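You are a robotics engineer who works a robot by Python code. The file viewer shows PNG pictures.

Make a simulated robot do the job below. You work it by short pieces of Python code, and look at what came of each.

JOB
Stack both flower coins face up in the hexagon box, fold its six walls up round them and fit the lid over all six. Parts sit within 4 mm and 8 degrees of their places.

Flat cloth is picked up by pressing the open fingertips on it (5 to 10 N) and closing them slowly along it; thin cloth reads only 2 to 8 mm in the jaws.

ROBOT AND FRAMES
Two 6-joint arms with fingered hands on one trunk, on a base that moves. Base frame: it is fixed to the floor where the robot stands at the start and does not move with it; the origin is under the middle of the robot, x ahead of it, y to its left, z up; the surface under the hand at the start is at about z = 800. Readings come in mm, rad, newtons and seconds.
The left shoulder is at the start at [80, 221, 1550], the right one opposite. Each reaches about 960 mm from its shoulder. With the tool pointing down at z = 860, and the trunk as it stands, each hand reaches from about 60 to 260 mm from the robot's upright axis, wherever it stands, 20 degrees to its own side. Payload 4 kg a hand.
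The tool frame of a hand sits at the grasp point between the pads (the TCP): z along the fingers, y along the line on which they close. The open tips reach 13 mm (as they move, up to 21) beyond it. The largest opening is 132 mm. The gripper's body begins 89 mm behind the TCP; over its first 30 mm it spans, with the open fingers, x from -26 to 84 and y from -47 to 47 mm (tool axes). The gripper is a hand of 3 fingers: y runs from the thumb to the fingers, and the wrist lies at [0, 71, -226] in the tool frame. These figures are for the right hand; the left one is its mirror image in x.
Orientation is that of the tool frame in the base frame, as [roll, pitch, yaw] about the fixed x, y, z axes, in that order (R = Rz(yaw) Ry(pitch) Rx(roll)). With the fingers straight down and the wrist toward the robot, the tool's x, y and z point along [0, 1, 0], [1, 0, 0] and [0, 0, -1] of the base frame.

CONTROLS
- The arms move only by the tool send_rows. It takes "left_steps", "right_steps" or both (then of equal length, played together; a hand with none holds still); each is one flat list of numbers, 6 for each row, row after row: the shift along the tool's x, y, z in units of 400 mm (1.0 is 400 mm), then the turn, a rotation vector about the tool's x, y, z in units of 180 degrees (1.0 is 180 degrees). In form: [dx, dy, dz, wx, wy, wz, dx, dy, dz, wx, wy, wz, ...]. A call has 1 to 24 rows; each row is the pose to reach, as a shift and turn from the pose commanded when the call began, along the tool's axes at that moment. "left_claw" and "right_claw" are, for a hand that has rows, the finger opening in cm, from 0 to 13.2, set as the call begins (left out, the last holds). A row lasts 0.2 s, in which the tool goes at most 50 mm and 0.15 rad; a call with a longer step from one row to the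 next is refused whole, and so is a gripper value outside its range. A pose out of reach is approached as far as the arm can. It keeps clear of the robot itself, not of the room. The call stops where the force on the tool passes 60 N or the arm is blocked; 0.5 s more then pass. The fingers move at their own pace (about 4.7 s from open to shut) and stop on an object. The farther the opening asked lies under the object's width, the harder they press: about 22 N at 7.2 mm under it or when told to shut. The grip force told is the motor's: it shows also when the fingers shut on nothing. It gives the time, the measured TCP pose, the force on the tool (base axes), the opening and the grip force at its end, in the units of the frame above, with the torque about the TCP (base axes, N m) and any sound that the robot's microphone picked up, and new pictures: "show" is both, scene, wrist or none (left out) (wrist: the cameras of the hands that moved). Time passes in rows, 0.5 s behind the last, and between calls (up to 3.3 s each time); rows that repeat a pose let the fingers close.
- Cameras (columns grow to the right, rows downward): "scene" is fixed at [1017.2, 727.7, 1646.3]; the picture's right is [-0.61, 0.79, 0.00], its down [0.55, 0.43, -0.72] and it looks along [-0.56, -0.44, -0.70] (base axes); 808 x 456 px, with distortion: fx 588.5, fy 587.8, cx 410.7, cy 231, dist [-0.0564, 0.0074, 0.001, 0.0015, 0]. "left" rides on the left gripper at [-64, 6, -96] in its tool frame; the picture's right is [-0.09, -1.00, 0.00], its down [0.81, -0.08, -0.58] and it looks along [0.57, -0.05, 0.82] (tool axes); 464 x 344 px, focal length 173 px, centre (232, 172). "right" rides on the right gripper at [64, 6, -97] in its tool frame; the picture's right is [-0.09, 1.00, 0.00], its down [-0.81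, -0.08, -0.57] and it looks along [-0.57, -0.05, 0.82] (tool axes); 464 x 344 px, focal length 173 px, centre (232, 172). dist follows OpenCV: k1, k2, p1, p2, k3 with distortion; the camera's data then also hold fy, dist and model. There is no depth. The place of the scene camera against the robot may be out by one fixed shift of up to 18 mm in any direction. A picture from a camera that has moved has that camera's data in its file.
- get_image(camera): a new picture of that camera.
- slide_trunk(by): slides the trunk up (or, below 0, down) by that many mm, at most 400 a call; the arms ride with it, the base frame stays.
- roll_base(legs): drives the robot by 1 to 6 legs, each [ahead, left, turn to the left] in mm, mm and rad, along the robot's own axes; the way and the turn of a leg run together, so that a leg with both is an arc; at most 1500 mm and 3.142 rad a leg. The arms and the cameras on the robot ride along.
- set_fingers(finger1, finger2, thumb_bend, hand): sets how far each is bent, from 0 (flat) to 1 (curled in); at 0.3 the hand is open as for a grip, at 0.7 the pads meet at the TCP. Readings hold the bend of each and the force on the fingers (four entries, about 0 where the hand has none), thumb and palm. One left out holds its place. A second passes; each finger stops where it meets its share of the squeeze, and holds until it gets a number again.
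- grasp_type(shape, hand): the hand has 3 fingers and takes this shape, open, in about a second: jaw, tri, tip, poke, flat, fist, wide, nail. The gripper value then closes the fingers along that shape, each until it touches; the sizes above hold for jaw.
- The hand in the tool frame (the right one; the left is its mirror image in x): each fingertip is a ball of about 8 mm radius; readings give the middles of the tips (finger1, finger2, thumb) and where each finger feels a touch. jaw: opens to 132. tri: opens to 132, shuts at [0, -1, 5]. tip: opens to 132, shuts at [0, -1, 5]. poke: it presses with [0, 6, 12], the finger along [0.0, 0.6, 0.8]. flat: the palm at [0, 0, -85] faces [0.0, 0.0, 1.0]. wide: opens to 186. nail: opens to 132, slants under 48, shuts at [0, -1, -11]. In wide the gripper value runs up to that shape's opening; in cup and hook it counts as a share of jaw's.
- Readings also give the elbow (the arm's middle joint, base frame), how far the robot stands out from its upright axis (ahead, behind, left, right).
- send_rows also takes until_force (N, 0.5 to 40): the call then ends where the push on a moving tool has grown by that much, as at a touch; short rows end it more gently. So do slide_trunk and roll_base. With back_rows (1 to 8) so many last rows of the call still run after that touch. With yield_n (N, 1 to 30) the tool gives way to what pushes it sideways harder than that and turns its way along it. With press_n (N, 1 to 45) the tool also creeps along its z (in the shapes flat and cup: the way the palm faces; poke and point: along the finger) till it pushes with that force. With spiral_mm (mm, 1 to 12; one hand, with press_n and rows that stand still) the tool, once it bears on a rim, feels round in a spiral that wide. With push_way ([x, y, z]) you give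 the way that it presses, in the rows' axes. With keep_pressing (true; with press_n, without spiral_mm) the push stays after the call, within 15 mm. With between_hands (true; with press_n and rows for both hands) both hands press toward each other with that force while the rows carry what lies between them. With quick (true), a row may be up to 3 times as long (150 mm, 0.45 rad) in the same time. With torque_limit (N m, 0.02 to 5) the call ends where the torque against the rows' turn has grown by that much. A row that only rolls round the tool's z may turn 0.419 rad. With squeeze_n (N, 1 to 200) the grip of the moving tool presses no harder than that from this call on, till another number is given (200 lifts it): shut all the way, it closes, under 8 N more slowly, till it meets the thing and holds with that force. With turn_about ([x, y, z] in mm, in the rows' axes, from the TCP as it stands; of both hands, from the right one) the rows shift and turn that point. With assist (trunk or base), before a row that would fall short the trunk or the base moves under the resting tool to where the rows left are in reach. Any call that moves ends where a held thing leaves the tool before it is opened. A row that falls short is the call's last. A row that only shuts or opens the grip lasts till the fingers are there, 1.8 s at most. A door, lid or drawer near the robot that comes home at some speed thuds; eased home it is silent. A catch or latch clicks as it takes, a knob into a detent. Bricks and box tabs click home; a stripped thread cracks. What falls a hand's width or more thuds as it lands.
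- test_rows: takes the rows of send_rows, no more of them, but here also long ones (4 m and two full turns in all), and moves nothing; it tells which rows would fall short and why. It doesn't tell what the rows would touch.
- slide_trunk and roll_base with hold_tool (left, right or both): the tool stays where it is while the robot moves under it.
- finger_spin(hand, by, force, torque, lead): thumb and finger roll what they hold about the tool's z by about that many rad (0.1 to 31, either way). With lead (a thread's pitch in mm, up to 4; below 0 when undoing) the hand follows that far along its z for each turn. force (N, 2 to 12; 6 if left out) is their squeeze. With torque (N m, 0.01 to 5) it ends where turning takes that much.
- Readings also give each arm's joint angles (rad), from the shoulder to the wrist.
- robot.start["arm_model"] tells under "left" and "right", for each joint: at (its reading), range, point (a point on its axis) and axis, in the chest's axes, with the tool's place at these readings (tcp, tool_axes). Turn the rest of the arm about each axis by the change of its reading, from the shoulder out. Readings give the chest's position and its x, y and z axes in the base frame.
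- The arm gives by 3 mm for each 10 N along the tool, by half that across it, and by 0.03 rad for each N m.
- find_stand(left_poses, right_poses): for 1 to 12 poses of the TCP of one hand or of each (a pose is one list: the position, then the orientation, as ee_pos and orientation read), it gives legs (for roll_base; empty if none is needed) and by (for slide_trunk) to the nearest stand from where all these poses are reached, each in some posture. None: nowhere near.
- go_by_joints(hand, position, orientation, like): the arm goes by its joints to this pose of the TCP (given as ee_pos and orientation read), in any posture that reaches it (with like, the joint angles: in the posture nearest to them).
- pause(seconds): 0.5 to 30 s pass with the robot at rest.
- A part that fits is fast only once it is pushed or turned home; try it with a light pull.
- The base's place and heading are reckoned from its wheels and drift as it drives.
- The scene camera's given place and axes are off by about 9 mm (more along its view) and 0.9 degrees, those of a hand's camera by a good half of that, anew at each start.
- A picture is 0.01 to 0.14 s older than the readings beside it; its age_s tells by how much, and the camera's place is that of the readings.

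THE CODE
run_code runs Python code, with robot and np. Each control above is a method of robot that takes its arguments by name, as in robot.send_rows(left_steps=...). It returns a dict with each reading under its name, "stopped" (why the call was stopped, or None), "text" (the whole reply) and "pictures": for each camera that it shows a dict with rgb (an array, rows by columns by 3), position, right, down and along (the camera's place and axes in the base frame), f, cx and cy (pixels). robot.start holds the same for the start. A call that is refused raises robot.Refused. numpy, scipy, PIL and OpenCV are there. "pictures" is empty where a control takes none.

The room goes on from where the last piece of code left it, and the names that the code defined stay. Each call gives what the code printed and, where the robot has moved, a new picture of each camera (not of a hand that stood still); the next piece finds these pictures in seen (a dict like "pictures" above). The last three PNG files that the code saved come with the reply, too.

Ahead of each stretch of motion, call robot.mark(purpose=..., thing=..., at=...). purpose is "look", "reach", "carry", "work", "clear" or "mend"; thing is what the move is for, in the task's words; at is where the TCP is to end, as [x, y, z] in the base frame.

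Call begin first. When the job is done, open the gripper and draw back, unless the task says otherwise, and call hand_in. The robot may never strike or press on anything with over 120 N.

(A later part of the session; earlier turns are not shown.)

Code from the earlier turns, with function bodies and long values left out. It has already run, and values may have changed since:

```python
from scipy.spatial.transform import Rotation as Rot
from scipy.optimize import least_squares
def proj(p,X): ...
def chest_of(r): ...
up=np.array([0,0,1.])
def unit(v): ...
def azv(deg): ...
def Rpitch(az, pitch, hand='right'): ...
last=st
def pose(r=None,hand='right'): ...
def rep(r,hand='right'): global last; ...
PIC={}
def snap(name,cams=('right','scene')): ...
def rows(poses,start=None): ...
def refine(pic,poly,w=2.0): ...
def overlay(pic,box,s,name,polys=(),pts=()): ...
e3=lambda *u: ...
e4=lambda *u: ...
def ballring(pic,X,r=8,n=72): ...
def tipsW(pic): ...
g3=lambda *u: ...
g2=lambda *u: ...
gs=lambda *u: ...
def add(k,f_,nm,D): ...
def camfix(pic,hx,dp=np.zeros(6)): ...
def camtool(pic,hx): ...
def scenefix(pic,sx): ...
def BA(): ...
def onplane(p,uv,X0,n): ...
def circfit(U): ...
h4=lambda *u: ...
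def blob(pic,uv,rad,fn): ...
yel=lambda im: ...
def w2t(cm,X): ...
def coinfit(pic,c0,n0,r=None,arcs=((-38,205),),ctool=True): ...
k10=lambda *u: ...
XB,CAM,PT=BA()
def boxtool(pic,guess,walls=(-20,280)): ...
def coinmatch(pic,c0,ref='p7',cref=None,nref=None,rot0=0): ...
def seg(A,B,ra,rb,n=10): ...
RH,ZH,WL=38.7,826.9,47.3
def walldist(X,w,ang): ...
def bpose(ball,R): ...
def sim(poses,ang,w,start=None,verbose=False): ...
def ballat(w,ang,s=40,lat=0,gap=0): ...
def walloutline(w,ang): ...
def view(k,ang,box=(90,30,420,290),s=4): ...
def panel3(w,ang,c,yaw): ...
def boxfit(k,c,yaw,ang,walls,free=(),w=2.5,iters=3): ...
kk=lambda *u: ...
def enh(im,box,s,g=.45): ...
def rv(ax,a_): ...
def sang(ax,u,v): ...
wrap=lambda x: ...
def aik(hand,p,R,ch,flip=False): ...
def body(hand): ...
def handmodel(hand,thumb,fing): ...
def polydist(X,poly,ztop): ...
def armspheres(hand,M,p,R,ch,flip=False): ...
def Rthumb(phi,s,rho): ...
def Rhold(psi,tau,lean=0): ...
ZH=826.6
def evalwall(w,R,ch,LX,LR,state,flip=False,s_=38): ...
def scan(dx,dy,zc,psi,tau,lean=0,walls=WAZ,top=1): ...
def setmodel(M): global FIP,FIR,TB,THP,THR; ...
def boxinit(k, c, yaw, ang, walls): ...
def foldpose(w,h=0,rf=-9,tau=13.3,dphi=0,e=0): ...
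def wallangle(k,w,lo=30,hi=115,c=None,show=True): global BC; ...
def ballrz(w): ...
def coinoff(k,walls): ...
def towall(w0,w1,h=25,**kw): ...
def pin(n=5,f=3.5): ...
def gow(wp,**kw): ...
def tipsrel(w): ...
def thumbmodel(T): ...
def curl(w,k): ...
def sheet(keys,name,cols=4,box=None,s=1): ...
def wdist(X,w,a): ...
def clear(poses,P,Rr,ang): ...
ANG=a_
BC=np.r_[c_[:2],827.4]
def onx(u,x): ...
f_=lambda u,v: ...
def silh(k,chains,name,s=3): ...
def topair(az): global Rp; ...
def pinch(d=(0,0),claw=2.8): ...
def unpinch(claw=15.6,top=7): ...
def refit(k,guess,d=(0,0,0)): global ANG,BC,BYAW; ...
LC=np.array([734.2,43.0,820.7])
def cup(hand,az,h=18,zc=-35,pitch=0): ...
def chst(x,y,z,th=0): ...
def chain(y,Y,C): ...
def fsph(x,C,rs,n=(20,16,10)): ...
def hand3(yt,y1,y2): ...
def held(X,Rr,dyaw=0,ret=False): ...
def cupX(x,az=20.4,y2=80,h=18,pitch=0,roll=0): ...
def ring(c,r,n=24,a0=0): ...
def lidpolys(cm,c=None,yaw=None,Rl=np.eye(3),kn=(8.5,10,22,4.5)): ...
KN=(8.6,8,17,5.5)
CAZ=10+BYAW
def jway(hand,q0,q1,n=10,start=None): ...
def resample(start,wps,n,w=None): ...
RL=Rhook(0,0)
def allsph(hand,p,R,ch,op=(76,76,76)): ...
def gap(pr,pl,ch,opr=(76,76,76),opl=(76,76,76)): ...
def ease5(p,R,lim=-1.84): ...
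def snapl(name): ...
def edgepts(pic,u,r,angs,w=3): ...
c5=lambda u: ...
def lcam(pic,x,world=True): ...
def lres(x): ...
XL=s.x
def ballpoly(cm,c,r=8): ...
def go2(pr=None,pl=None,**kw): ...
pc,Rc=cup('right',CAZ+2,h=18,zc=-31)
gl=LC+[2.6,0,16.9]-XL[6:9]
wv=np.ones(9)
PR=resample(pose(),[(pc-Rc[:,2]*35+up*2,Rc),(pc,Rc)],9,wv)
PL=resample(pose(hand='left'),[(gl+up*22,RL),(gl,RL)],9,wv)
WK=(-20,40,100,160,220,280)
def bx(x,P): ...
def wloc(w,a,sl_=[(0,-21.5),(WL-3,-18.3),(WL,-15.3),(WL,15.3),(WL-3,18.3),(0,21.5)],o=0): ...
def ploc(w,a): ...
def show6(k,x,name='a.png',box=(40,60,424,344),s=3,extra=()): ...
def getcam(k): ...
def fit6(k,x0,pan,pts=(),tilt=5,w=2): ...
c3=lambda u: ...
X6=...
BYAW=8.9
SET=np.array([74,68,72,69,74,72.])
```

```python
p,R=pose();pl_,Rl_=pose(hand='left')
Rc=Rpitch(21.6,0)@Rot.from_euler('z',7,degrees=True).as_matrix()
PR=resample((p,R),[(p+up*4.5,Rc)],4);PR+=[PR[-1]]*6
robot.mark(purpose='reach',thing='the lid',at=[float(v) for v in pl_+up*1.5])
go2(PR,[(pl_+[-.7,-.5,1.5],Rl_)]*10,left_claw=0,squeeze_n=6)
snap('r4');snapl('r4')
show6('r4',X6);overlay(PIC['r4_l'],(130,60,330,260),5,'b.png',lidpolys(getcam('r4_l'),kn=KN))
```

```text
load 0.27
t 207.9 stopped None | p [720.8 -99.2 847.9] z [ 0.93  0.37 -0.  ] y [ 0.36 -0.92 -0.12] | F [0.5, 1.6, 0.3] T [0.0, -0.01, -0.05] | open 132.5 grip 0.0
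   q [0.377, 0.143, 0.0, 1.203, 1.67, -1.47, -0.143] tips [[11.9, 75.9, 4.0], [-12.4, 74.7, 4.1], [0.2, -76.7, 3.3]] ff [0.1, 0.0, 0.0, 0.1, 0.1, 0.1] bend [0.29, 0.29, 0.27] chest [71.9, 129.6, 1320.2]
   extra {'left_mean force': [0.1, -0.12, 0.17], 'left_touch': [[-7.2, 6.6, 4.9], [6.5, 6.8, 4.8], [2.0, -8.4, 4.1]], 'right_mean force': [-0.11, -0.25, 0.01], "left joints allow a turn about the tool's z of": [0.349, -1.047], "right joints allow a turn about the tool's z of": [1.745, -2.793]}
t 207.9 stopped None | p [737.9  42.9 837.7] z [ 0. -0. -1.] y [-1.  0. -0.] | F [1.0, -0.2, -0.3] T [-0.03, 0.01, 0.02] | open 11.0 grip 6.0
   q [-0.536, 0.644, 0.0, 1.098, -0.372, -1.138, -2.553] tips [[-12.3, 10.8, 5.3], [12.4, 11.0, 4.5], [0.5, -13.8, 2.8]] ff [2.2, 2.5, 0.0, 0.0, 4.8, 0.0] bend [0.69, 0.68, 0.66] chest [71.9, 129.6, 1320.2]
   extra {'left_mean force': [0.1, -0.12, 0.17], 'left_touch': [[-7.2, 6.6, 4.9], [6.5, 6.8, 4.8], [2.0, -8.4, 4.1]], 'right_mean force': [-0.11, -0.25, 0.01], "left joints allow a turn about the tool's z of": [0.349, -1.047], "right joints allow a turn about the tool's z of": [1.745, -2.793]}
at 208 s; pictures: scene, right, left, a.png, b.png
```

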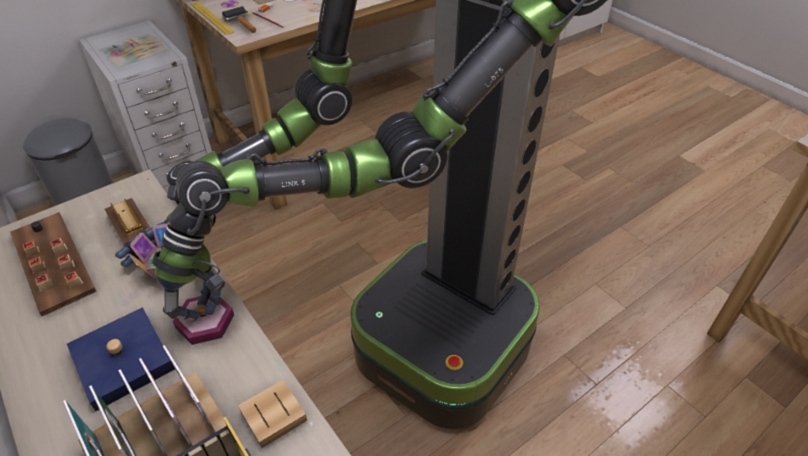

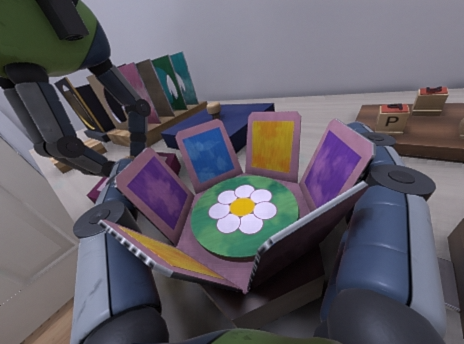

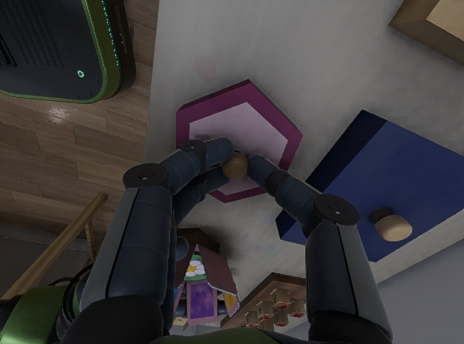

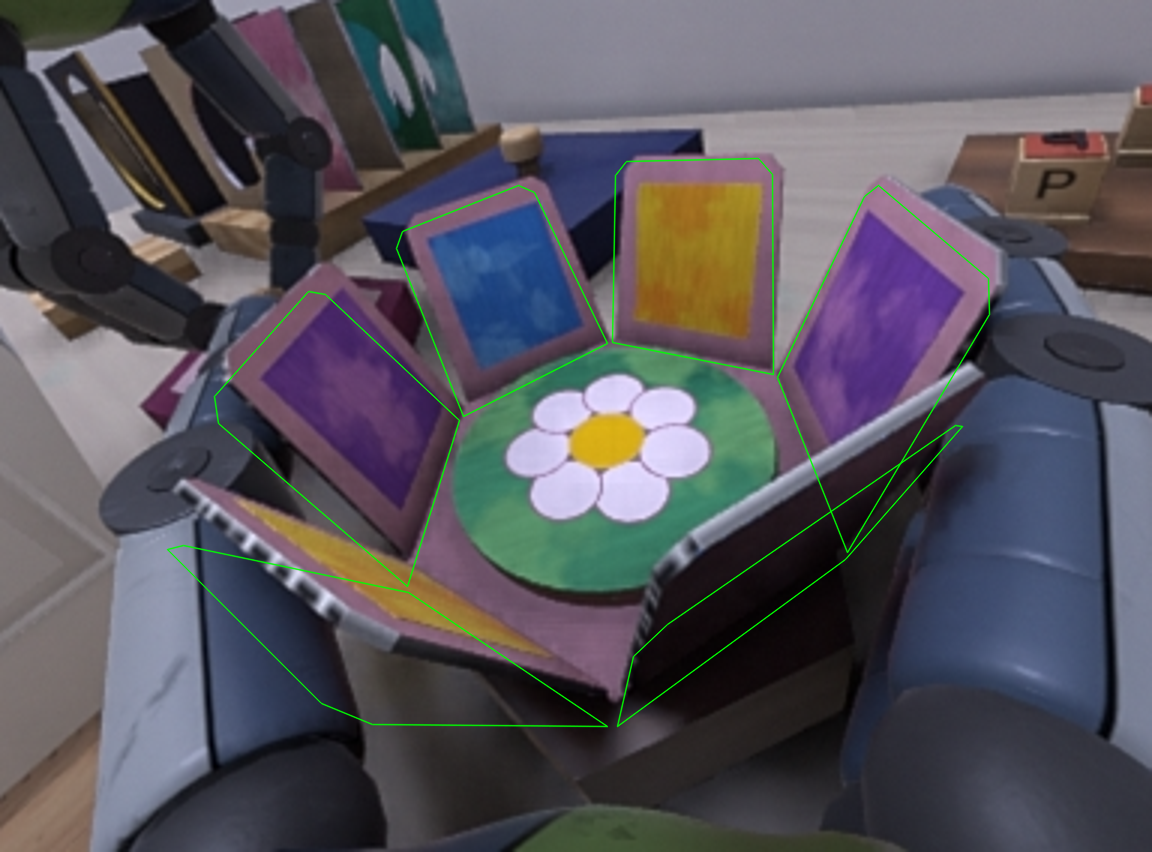

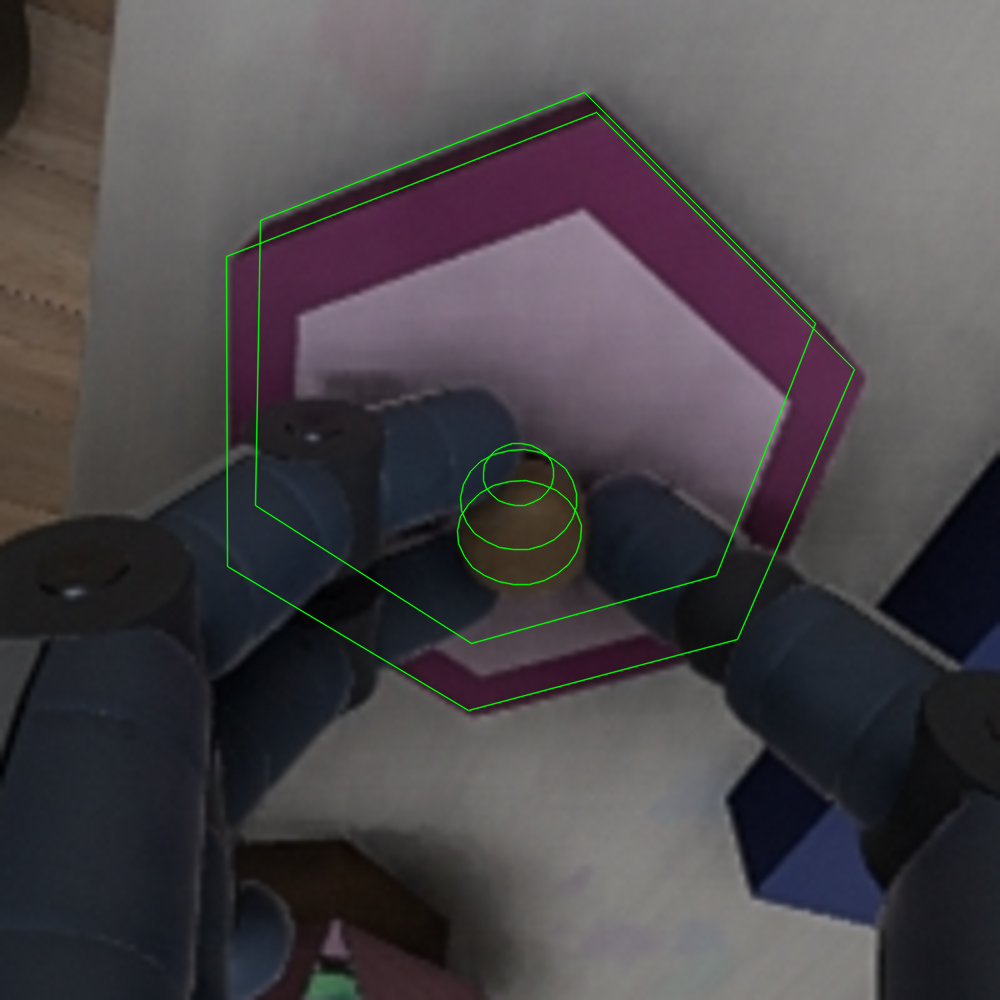

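```python
X6=fit6('r4',X6,{40:c3([(427,237),(538,202),(584,322),(482,369)]),-20:c3([(637,183),(763,183),(749,338),(634,322)]),100:c3([(260,381),(338,288),(435,406),(405,510)])},
  [(160,0,22,0,c3((615,700))),(160,WL,-15.3,0,c3((181,487))),(160,WL,15.3,0,c3((338,620))),(220,WL,15.3,0,c3((977,371))),(220,WL,-15.3,0,c3((690,545))),(280,WL,15.3,0,c3((889,177))),(280,WL,-15.3,0,c3((1003,255)))])
show6('r4',X6);show6('r4_l',X6,'b.png',(135,210,275,340),7)
```

```text
box [ 697.8 -109.6  829.     8.8] tilt [0.9 2.7] walls [74.7 67.3 73.3 68.9 74.2 71.5] rms 0.69 in tool [-18.7   3.5 -25.2]
at 208 s; pictures: a.png, b.png
```

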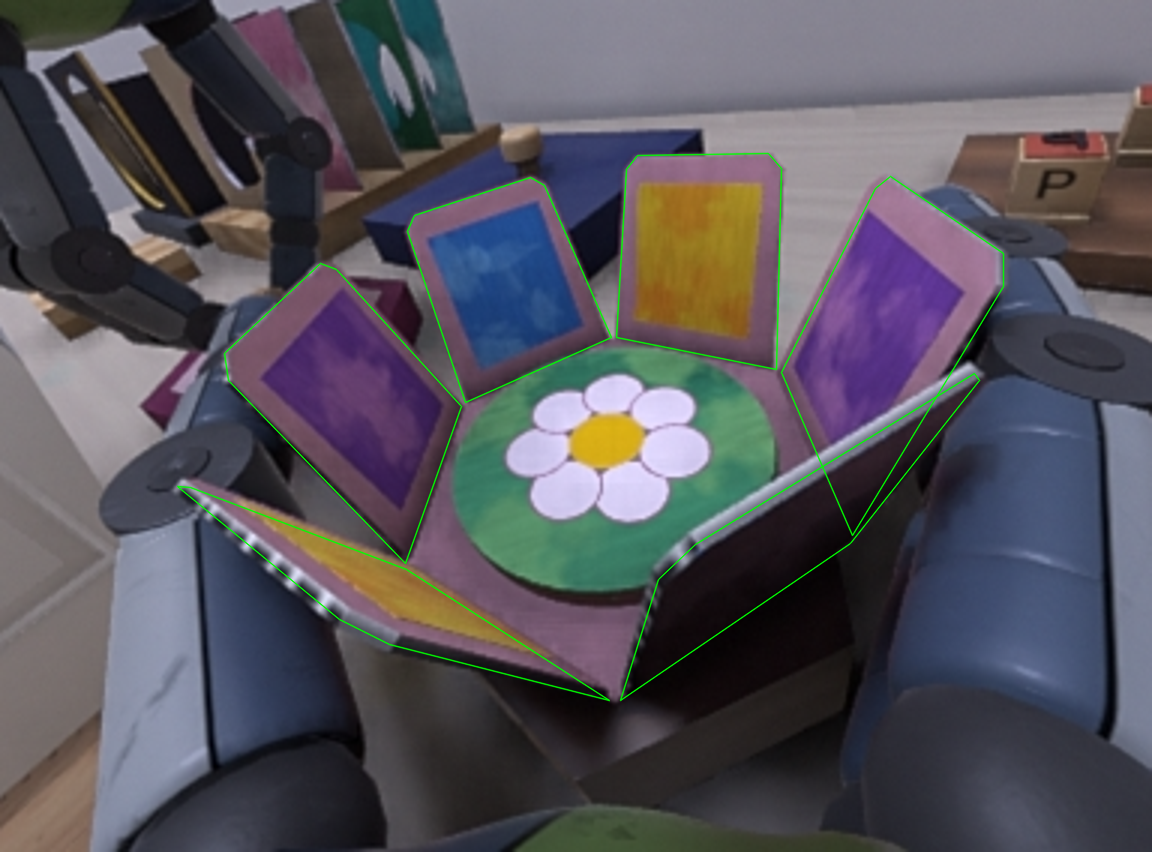

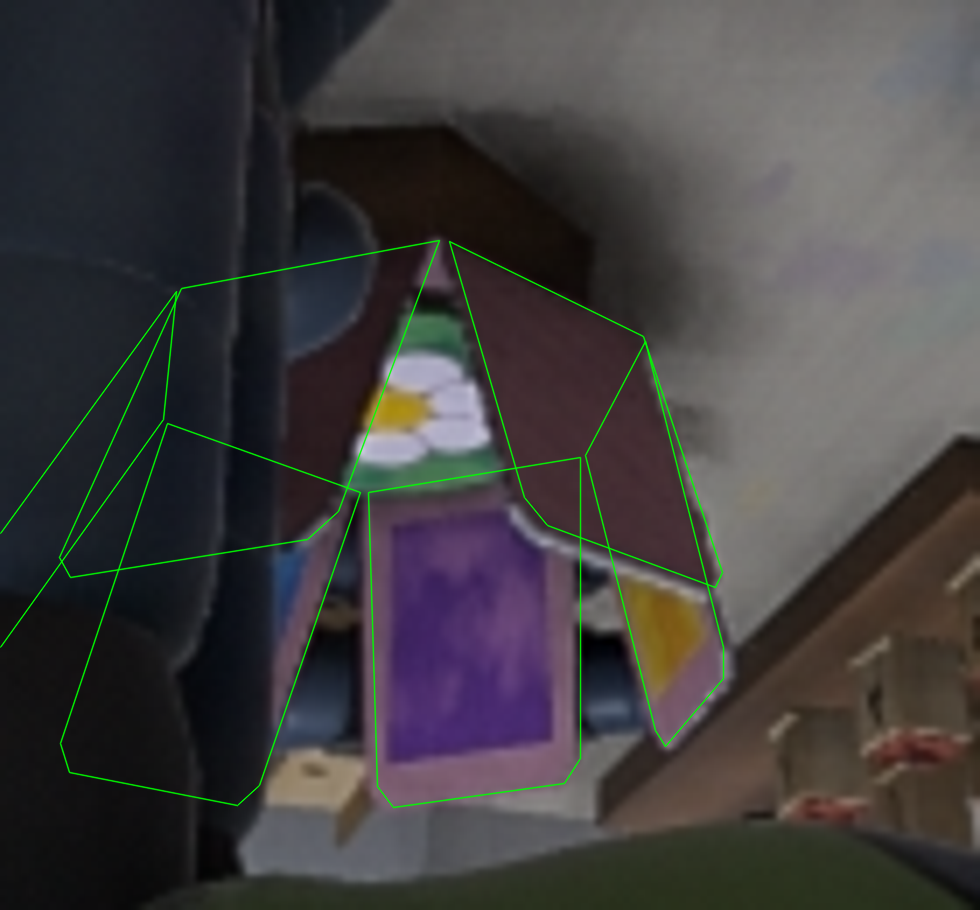

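```python
def gaps(k,x):
    p,R=PIC[k]['tcp'];t=PIC[k]['tips'];P,Rr=hand3(-t[2][1],t[0][1],t[1][1])
    Rb=(Rot.from_rotvec(np.radians([x[4],x[5],0]))*Rot.from_euler('z',x[3],degrees=True)).as_matrix();X=(P@R.T+p-x[:3])@Rb;o=[]
    for i,w in enumerate(WK):
        n=azv(w);tt=azv(w+90);a=np.radians(x[6+i]);u=n*np.cos(a)+up*np.sin(a);d=X-n*RH+up*.7
        s=np.clip(d@u,0,WL);hw=21.5-3.2*s/44.3;l=np.clip(d@tt,-hw,hw);g=np.linalg.norm(d-s[:,None]*u-l[:,None]*tt,axis=1)-.9-Rr;j=g.argmin()
        o.append('%d: %.1f (%s%d s%.0f l%.0f)'%(w,g[j],'TAB'[j//46],j%46,s[j],l[j]))
    print(' | '.join(o))
gaps('r4',X6)
robot.mark(purpose='work',thing='all six walls of the hexagon box',at=[float(v) for v in pose()[0]])
rep(robot.set_fingers(finger1=0.48,thumb_bend=0.485,hand='right'))
snap('r5');snapl('r5');show6('r5',X6);show6('r5_l',X6,'b.png',(135,210,275,340),7)
```

```text
-20: 22.9 (B42 s6 l-21) | 40: 30.7 (T45 s32 l19) | 100: 9.2 (T17 s29 l19) | 160: 3.1 (T12 s30 l-19) | 220: 3.6 (A11 s31 l19) | 280: 5.5 (A17 s31 l-19)
t 209.3 stopped None | p [720.7 -99.1 847.9] z [ 0.93  0.37 -0.  ] y [ 0.36 -0.92 -0.12] | F [-0.2, 0.0, -0.3] T [0.02, 0.05, -0.01] | open 116.5 grip 0.0
   q [0.377, 0.143, 0.0, 1.203, 1.67, -1.47, -0.143] tips [[11.6, 62.7, 7.3], [-12.4, 74.7, 4.1], [0.2, -68.6, 4.9]] ff [0.0, 0.0, 0.0, 0.0, 0.0, 0.0] bend [0.37, 0.29, 0.32] chest [71.8, 129.6, 1320.2]
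   extra {'left_mean force': [0.26, 0.12, 0.07], 'left_touch': [[-7.2, 6.4, 6.1], [6.6, 7.5, 4.8], [1.3, -8.5, 4.1]], 'right_mean force': [0.02, 0.02, 0.07]}
at 209 s; pictures: scene, right, a.png, b.png
```

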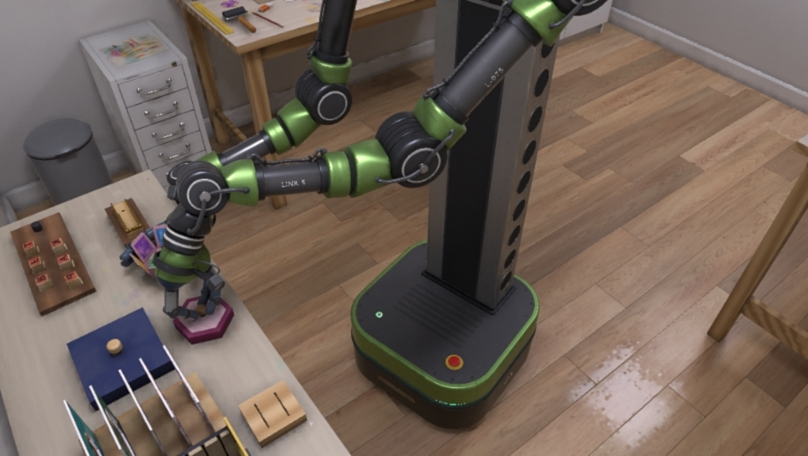

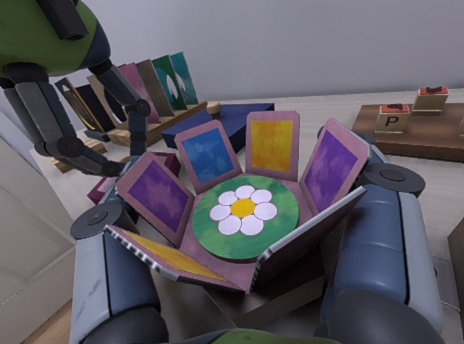

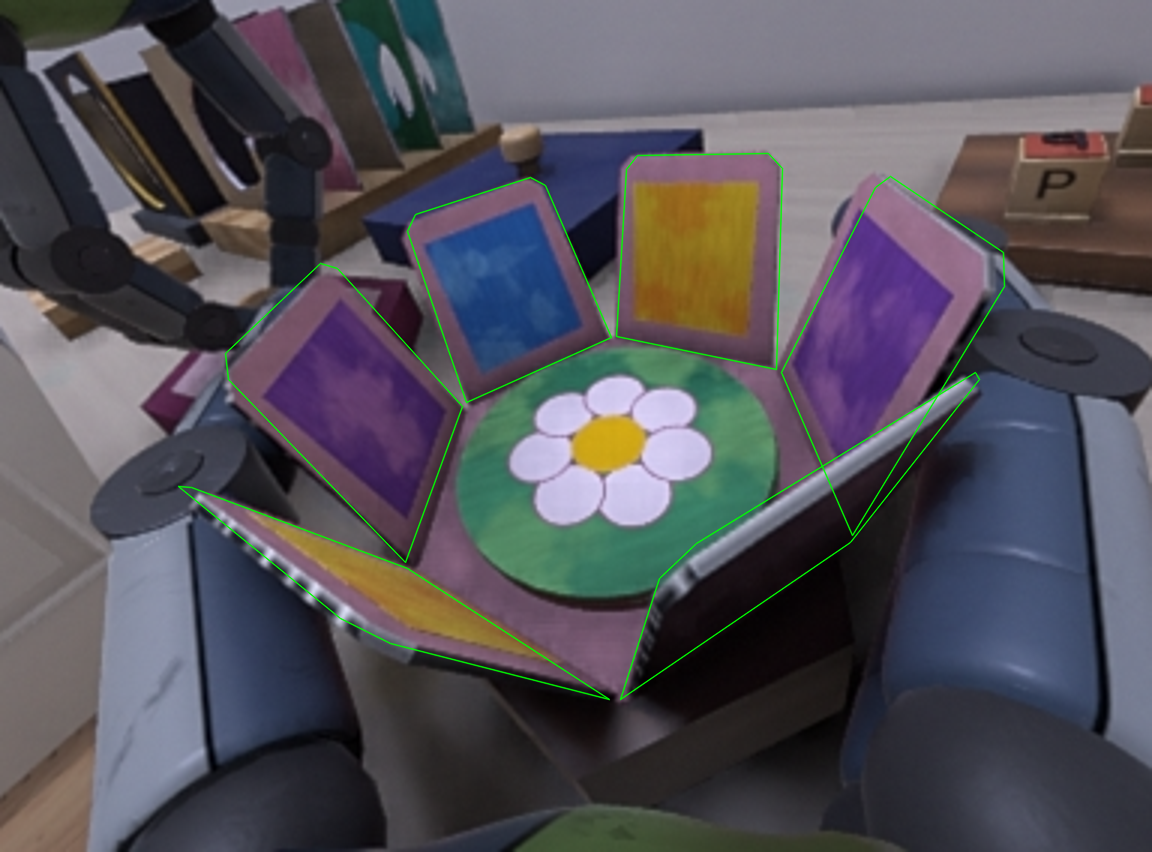

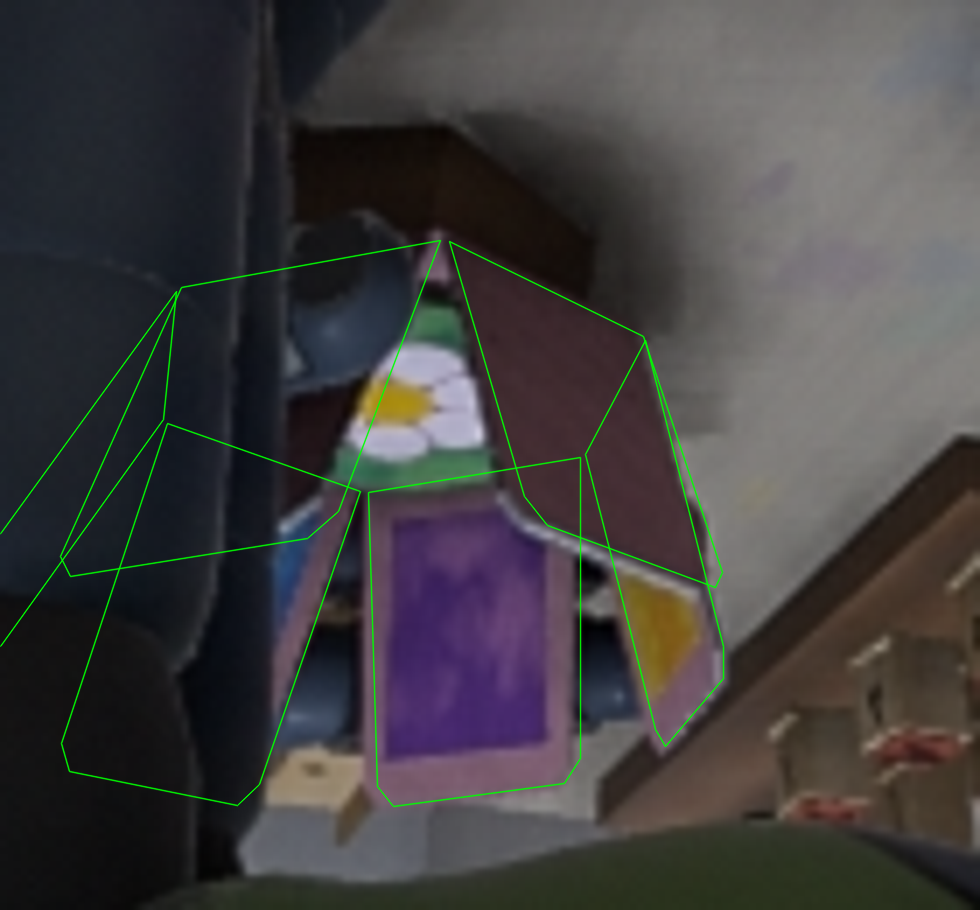

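```python
rep(robot.pause(seconds=1.0))
snap('r6');snapl('r6');show6('r6',X6);show6('r6_l',X6,'b.png',(135,210,275,340),7)
```

```text
t 210.3 stopped None | p [720.7 -99.2 847.9] z [ 0.93  0.37 -0.  ] y [ 0.36 -0.92 -0.12] | F [1.6, -0.7, -0.1] T [0.0, -0.02, -0.02] | open 98.5 grip 0.2
   q [0.377, 0.143, 0.0, 1.203, 1.67, -1.47, -0.143] tips [[12.3, 54.2, 7.3], [-12.4, 74.7, 4.1], [-0.1, -59.8, 6.4]] ff [0.0, 0.0, 0.1, 0.0, 0.2, 0.0] bend [0.42, 0.29, 0.37] chest [71.8, 129.6, 1320.2]
   extra {'left_mean force': [0.05, 0.19, 0.08], 'left_touch': [[-6.9, 6.7, 5.6], [7.3, 7.3, 4.9], [1.1, -8.4, 3.6]], 'right_mean force': [0.07, 0.01, -0.08]}
at 210 s; pictures: scene, right, a.png, b.png
```

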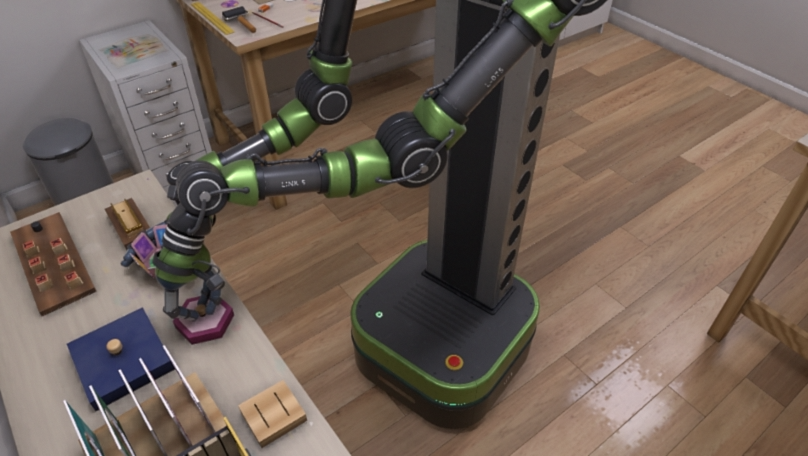

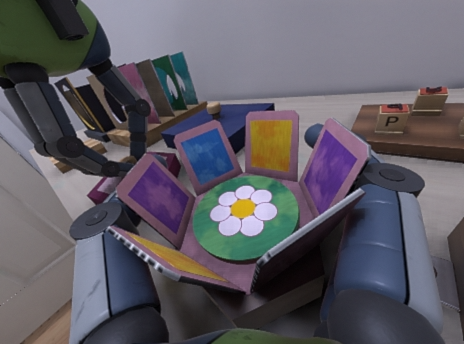

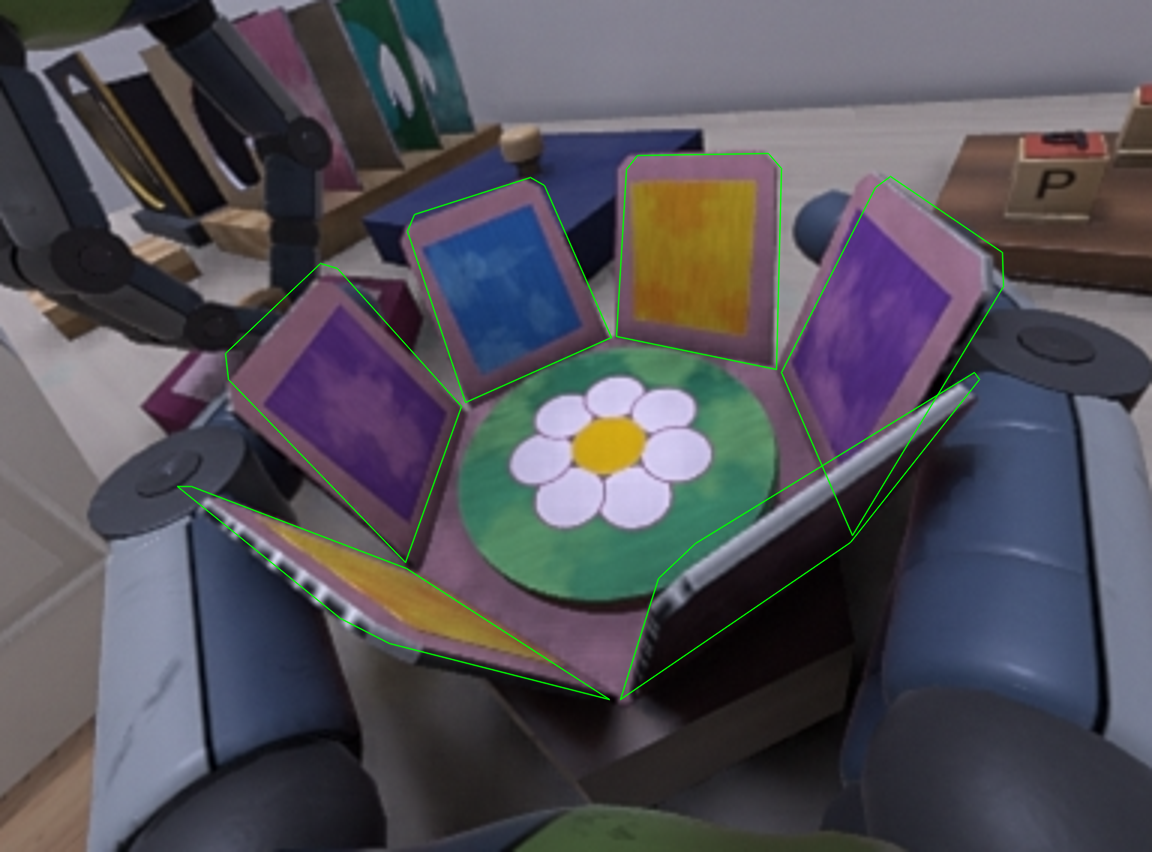

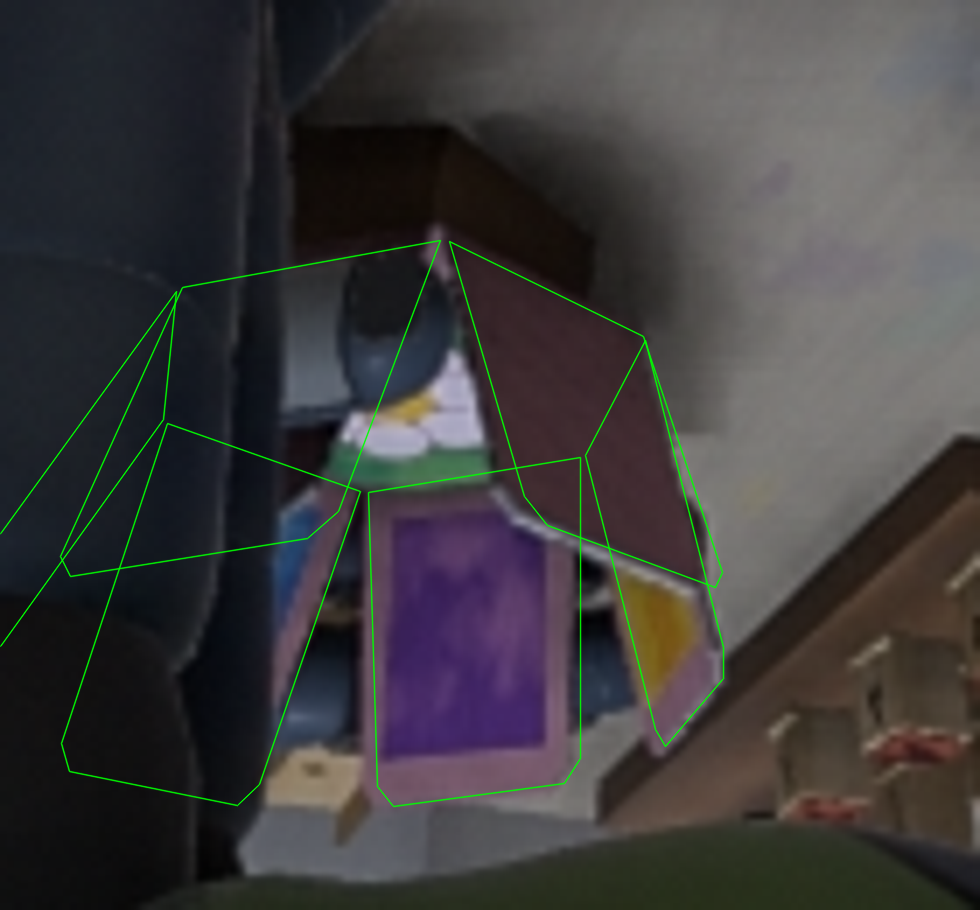

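```python
pl_,Rl_=pose(hand='left');LZ0=pl_[2]
RL2=Rot.from_euler('z',-5.5,degrees=True).as_matrix()@Rl_
wait=np.array([722.,-2,LZ0+86])
robot.mark(purpose='carry',thing='the lid',at=[692.,-110.,float(LZ0+56)])
PL=resample((pl_,Rl_),[(pl_+up*30,Rl_),(pl_+[-4,-12,72],RL2),(wait,RL2)],9,np.array([.25,.6,1,1.2,1.2,1.2,1,.8,.4]))
print([gap(pose(),x,chest_of(last),(45,45,75),(14,11,11)) for x in PL])
go2(None,PL)
snap('r7');snapl('r7');rep(last);show6('r7',X6);show6('r7_l',X6,'b.png',(135,140,335,300),5)
```

```text
load 0.35
[np.float64(69.8), np.float64(70.1), np.float64(72.2), np.float64(74.7), np.float64(76.9), np.float64(76.7), np.float64(72.2), np.float64(66.8), np.float64(63.6)]
t 212.8 stopped None | p [720.1  -1.3 922.9] z [-0.    0.01 -1.  ] y [-1.    0.09  0.  ] | F [-0.8, -0.3, 0.2] T [0.01, -0.01, 0.02] | open 10.6 grip 5.3
   q [-0.604, 0.714, 0.0, 1.227, -0.337, -1.326, -2.653] tips [[-12.3, 10.8, 5.3], [12.4, 11.0, 4.5], [0.5, -13.8, 2.8]] ff [2.1, 2.6, 0.1, 0.1, 4.7, 0.1] bend [0.68, 0.68, 0.66] chest [71.8, 129.4, 1320.2]
   extra {'left_touch': [[-7.3, 6.7, 5.4], [7.4, 6.5, 4.7], [0.6, -6.8, 4.1]], "left joints allow a turn about the tool's z of": [0.175, -1.396]}
t 212.8 stopped None | p [720.7 -99.  847.9] z [ 0.93  0.37 -0.  ] y [ 0.36 -0.92 -0.12] | F [0.0, 0.7, 0.0] T [0.02, -0.01, 0.03] | open 75.9 grip 0.2
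   q [0.377, 0.143, 0.0, 1.204, 1.67, -1.47, -0.143] tips [[12.7, 46.0, 5.0], [-12.4, 74.7, 4.1], [0.2, -44.3, 3.7]] ff [0.2, 0.0, 0.1, 0.0, 0.2, 0.0] bend [0.47, 0.29, 0.49] chest [71.8, 129.4, 1320.2]
   extra {'left_touch': [[-7.3, 6.7, 5.4], [7.4, 6.5, 4.7], [0.6, -6.8, 4.1]], "left joints allow a turn about the tool's z of": [0.175, -1.396]}
at 213 s; pictures: scene, right, left, a.png, b.png
```

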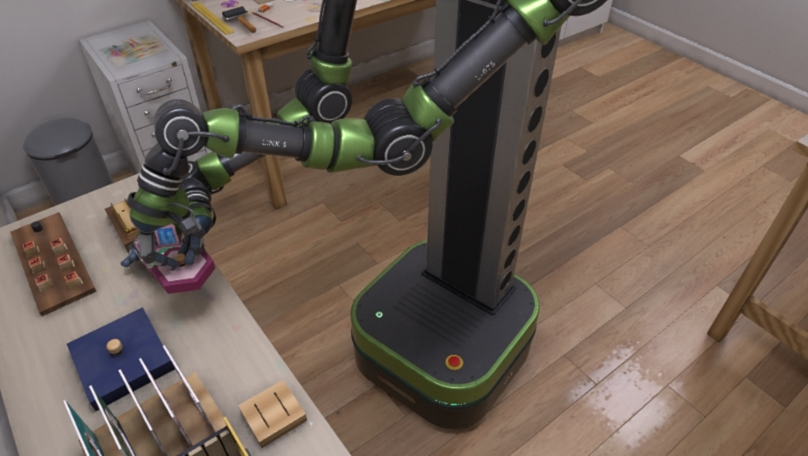

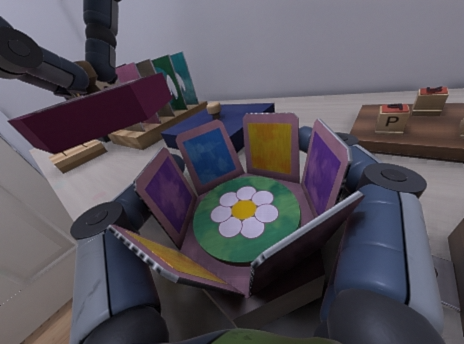

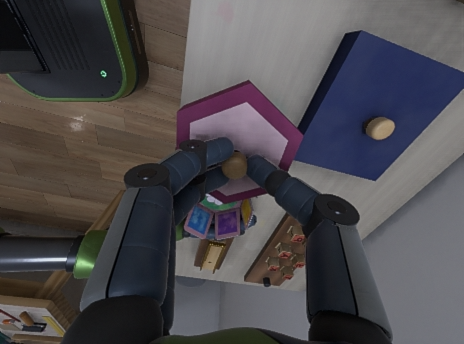

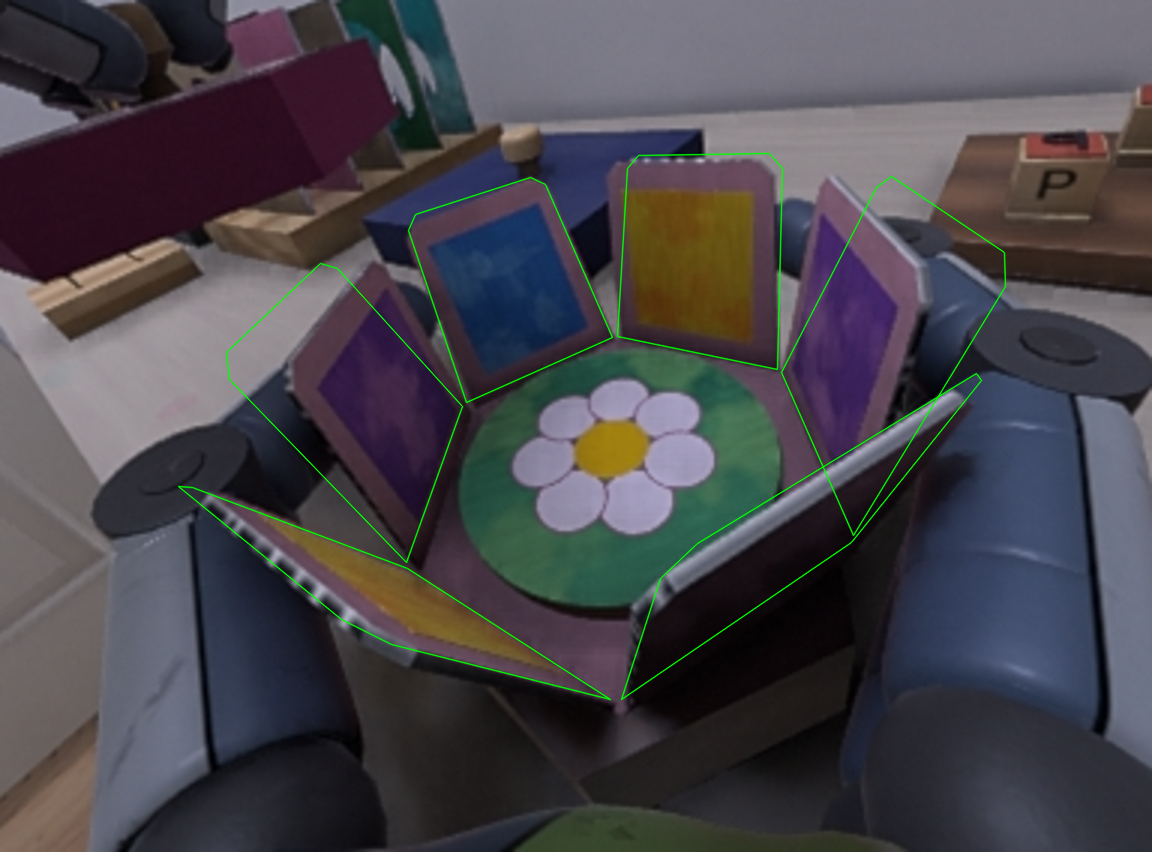

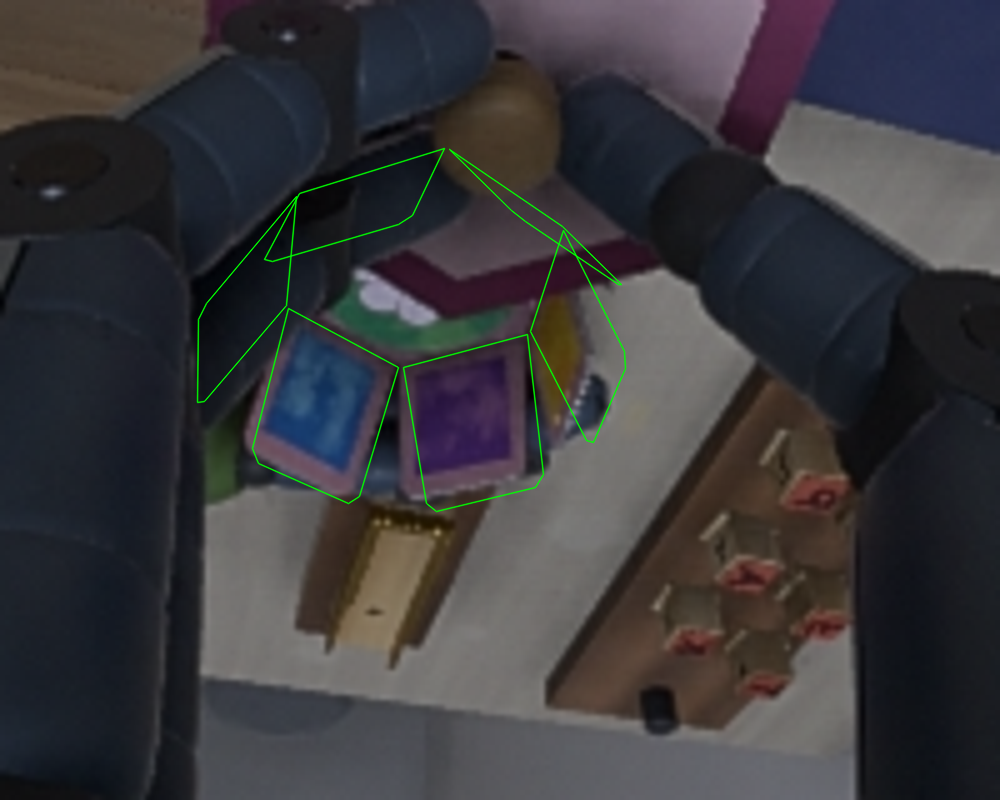

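```python
x0=X6.copy();x0[6:]=[88,69,86,69,74,88];x0[2]=827;x0[4:6]=0
X6=fit6('r7',x0,{40:c3([(427,244),(540,205),(590,327),(486,375)]),-20:c3([(620,188),(757,192),(754,343),(632,325)]),100:c3([(317,397),(386,288),(449,415),(418,522)])},
  [(160,0,22,0,c3((622,713))),(160,WL,-15.3,0,c3((207,502))),(160,WL,15.3,0,c3((362,632))),(220,WL,15.3,0,c3((960,397))),(220,WL,-15.3,0,c3((666,586))),(280,WL,15.3,0,c3((832,177))),(280,WL,-15.3,0,c3((922,265)))])
gaps('r7',X6);show6('r7',X6)
BYAW=X6[3]
for y in (42,38,34,30,27):
    print('y',y)
    for zc in (-26,-29,-32,-35,-38):
        a=np.maximum(held(*cupX([y+1,y-1,0.5,zc,21.6-10-BYAW],10+BYAW,y2=75,h=21,roll=7)),SET);print('   ',zc,a.round(),'sum',round((a-SET).sum()))
```

```text
box [ 697.5 -110.4  827.3    8.1] tilt [-0.3 -0. ] walls [85.  68.6 87.6 72.7 75.7 83.4] rms 0.8 in tool [-20.2   4.5 -25.7]
-20: -0.1 (A43 s28 l-19) | 40: -1.0 (T45 s28 l19) | 100: 1.0 (T43 s27 l-20) | 160: -1.0 (T13 s32 l-19) | 220: -1.0 (A12 s31 l19) | 280: -1.1 (A40 s28 l19)
y 42
    -26 [92. 89. 90. 78. 78. 91.] sum 88
    -29 [88. 85. 87. 81. 82. 88.] sum 83
    -32 [85. 82. 84. 85. 85. 85.] sum 77
    -35 [82. 79. 86. 89. 89. 89.] sum 85
    -38 [79. 76. 91. 93. 97. 93.] sum 100
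y 38
    -26 [99. 98. 98. 80. 80. 99.] sum 125
    -29 [95. 94. 95. 83. 84. 95.] sum 117
    -32 [92. 91. 92. 87. 88. 91.] sum 110
    -35 [88. 87. 89. 91. 91. 91.] sum 109
    -38 [85. 83. 94. 95. 97. 95.] sum 120
y 34
    -26 [105. 107. 107.  82.  82. 106.] sum 159
    -29 [101. 103. 103.  85.  86. 101.] sum 151
    -32 [97. 99. 99. 89. 90. 97.] sum 142
    -35 [94. 95. 95. 93. 94. 94.] sum 136
    -38 [90. 91. 97. 97. 97. 97.] sum 141
y 30
    -26 [110. 115. 115.  84.  85. 112.] sum 193
    -29 [106. 111. 111.  88.  89. 108.] sum 183
    -32 [102. 106. 107.  92.  93. 103.] sum 174
    -35 [100. 103. 102.  95.  96. 100.] sum 168
    -38 [ 98. 100. 101.  99. 100. 100.] sum 169
y 27
    -26 [113. 116. 116.  87.  88. 116.] sum 207
    -29 [110. 116. 116.  91.  92. 112.] sum 207
    -32 [107. 113. 112.  94.  95. 107.] sum 200
    -35 [105. 110. 108.  98.  99. 104.] sum 195
    -38 [103. 107. 106. 102. 102. 103.] sum 193
at 213 s; pictures: a.png
```

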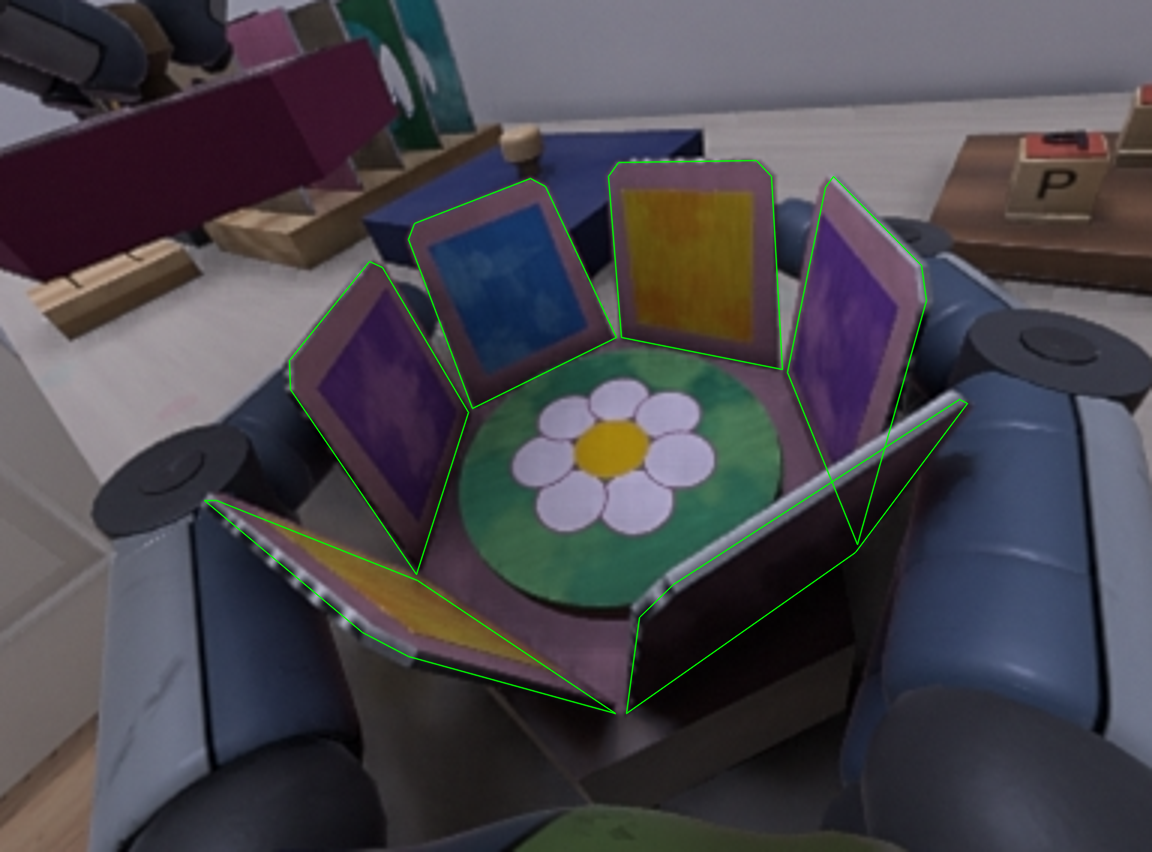

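```python
def lidV(x):
    z=np.zeros(3);return bx(x,ring(z,51.2,6,10)),bx(x,ring(z-up*19.4,51.2,6,10)),bx(x,ring(z,41.03,6,10))
def lidedges(x,spec):
    T,B,W=lidV(x);o=[]
    for kind,i,t0,t1 in spec:
        a,b={'T':(T[i],T[(i+1)%6]),'B':(B[i],B[(i+1)%6]),'W':(W[i],W[(i+1)%6]),'V':(T[i],B[i])}[kind]
        o.append(a+(b-a)*np.linspace(t0,t1,8)[:,None])
    return o
def lidfit(x,views,ws=(3,2,1.3),prior=None):
    x0=x.copy()
    for w in ws:
        ob=[]
        for k,spec in views.items():
            cm=getcam(k);img=np.sqrt(PIC[k]['rgb'].astype(float))
            for j,P in enumerate(lidedges(x,spec)):
                U=proj(cm,P);d=unit(U[-1]-U[0]);n=np.array([-d[1],d[0]]);E_,g=edgepts(img,U,np.tile(n,(len(U),1)),w);ob.append((cm,spec[j],E_,n))
        f=lambda x:np.r_[np.concatenate([(proj(cm,lidedges(x,[sp])[0])-E_)@n/.4 for cm,sp,E_,n in ob]),(x-x0)/(20 if prior is None else np.array(prior))]
        s=least_squares(f,x,loss='soft_l1');x=s.x
    print('lid',x.round(2),'rms',round(s.fun.std(),2));return x
def lidP(k,x):
    cm=getcam(k);return [proj(cm,v) for v in lidV(x)]
pl_,Rl_=pose(hand='left')
XD=np.r_[pl_+XL[6:9]+Rl_@[0,1.5,17.6],-45.1+60-5.5,0,0]
SL=[('W',1,.1,.9),('W',0,.1,.9),('T',0,.1,.9),('T',2,.05,.45),('W',2,.03,.15),('W',5,.6,.95),('T',5,.5,.95),('W',4,.05,.6),('T',4,.05,.65),('T',3,.8,.97),('W',3,.82,.97)]
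overlay(PIC['r7_l'],(150,60,330,230),5,'a.png',lidP('r7_l',XD),np.vstack([proj(getcam('r7_l'),P) for P in lidedges(XD,SL)]))
XD=lidfit(XD,{'r7_l':SL})
overlay(PIC['r7'],(0,50,200,170),6,'b.png',lidP('r7',XD));print(proj(getcam('r7'),lidV(XD)[1]))
```

```text
lid [719.35  -1.15 908.96   9.62   0.28  -0.39] rms 1.09
[[138.24  99.33]
 [ 82.61 116.8 ]
 [ 28.7  141.87]
 [ 48.09 148.74]
 [144.2  115.81]
 [170.78  95.72]]
at 213 s; pictures: a.png, b.png
```

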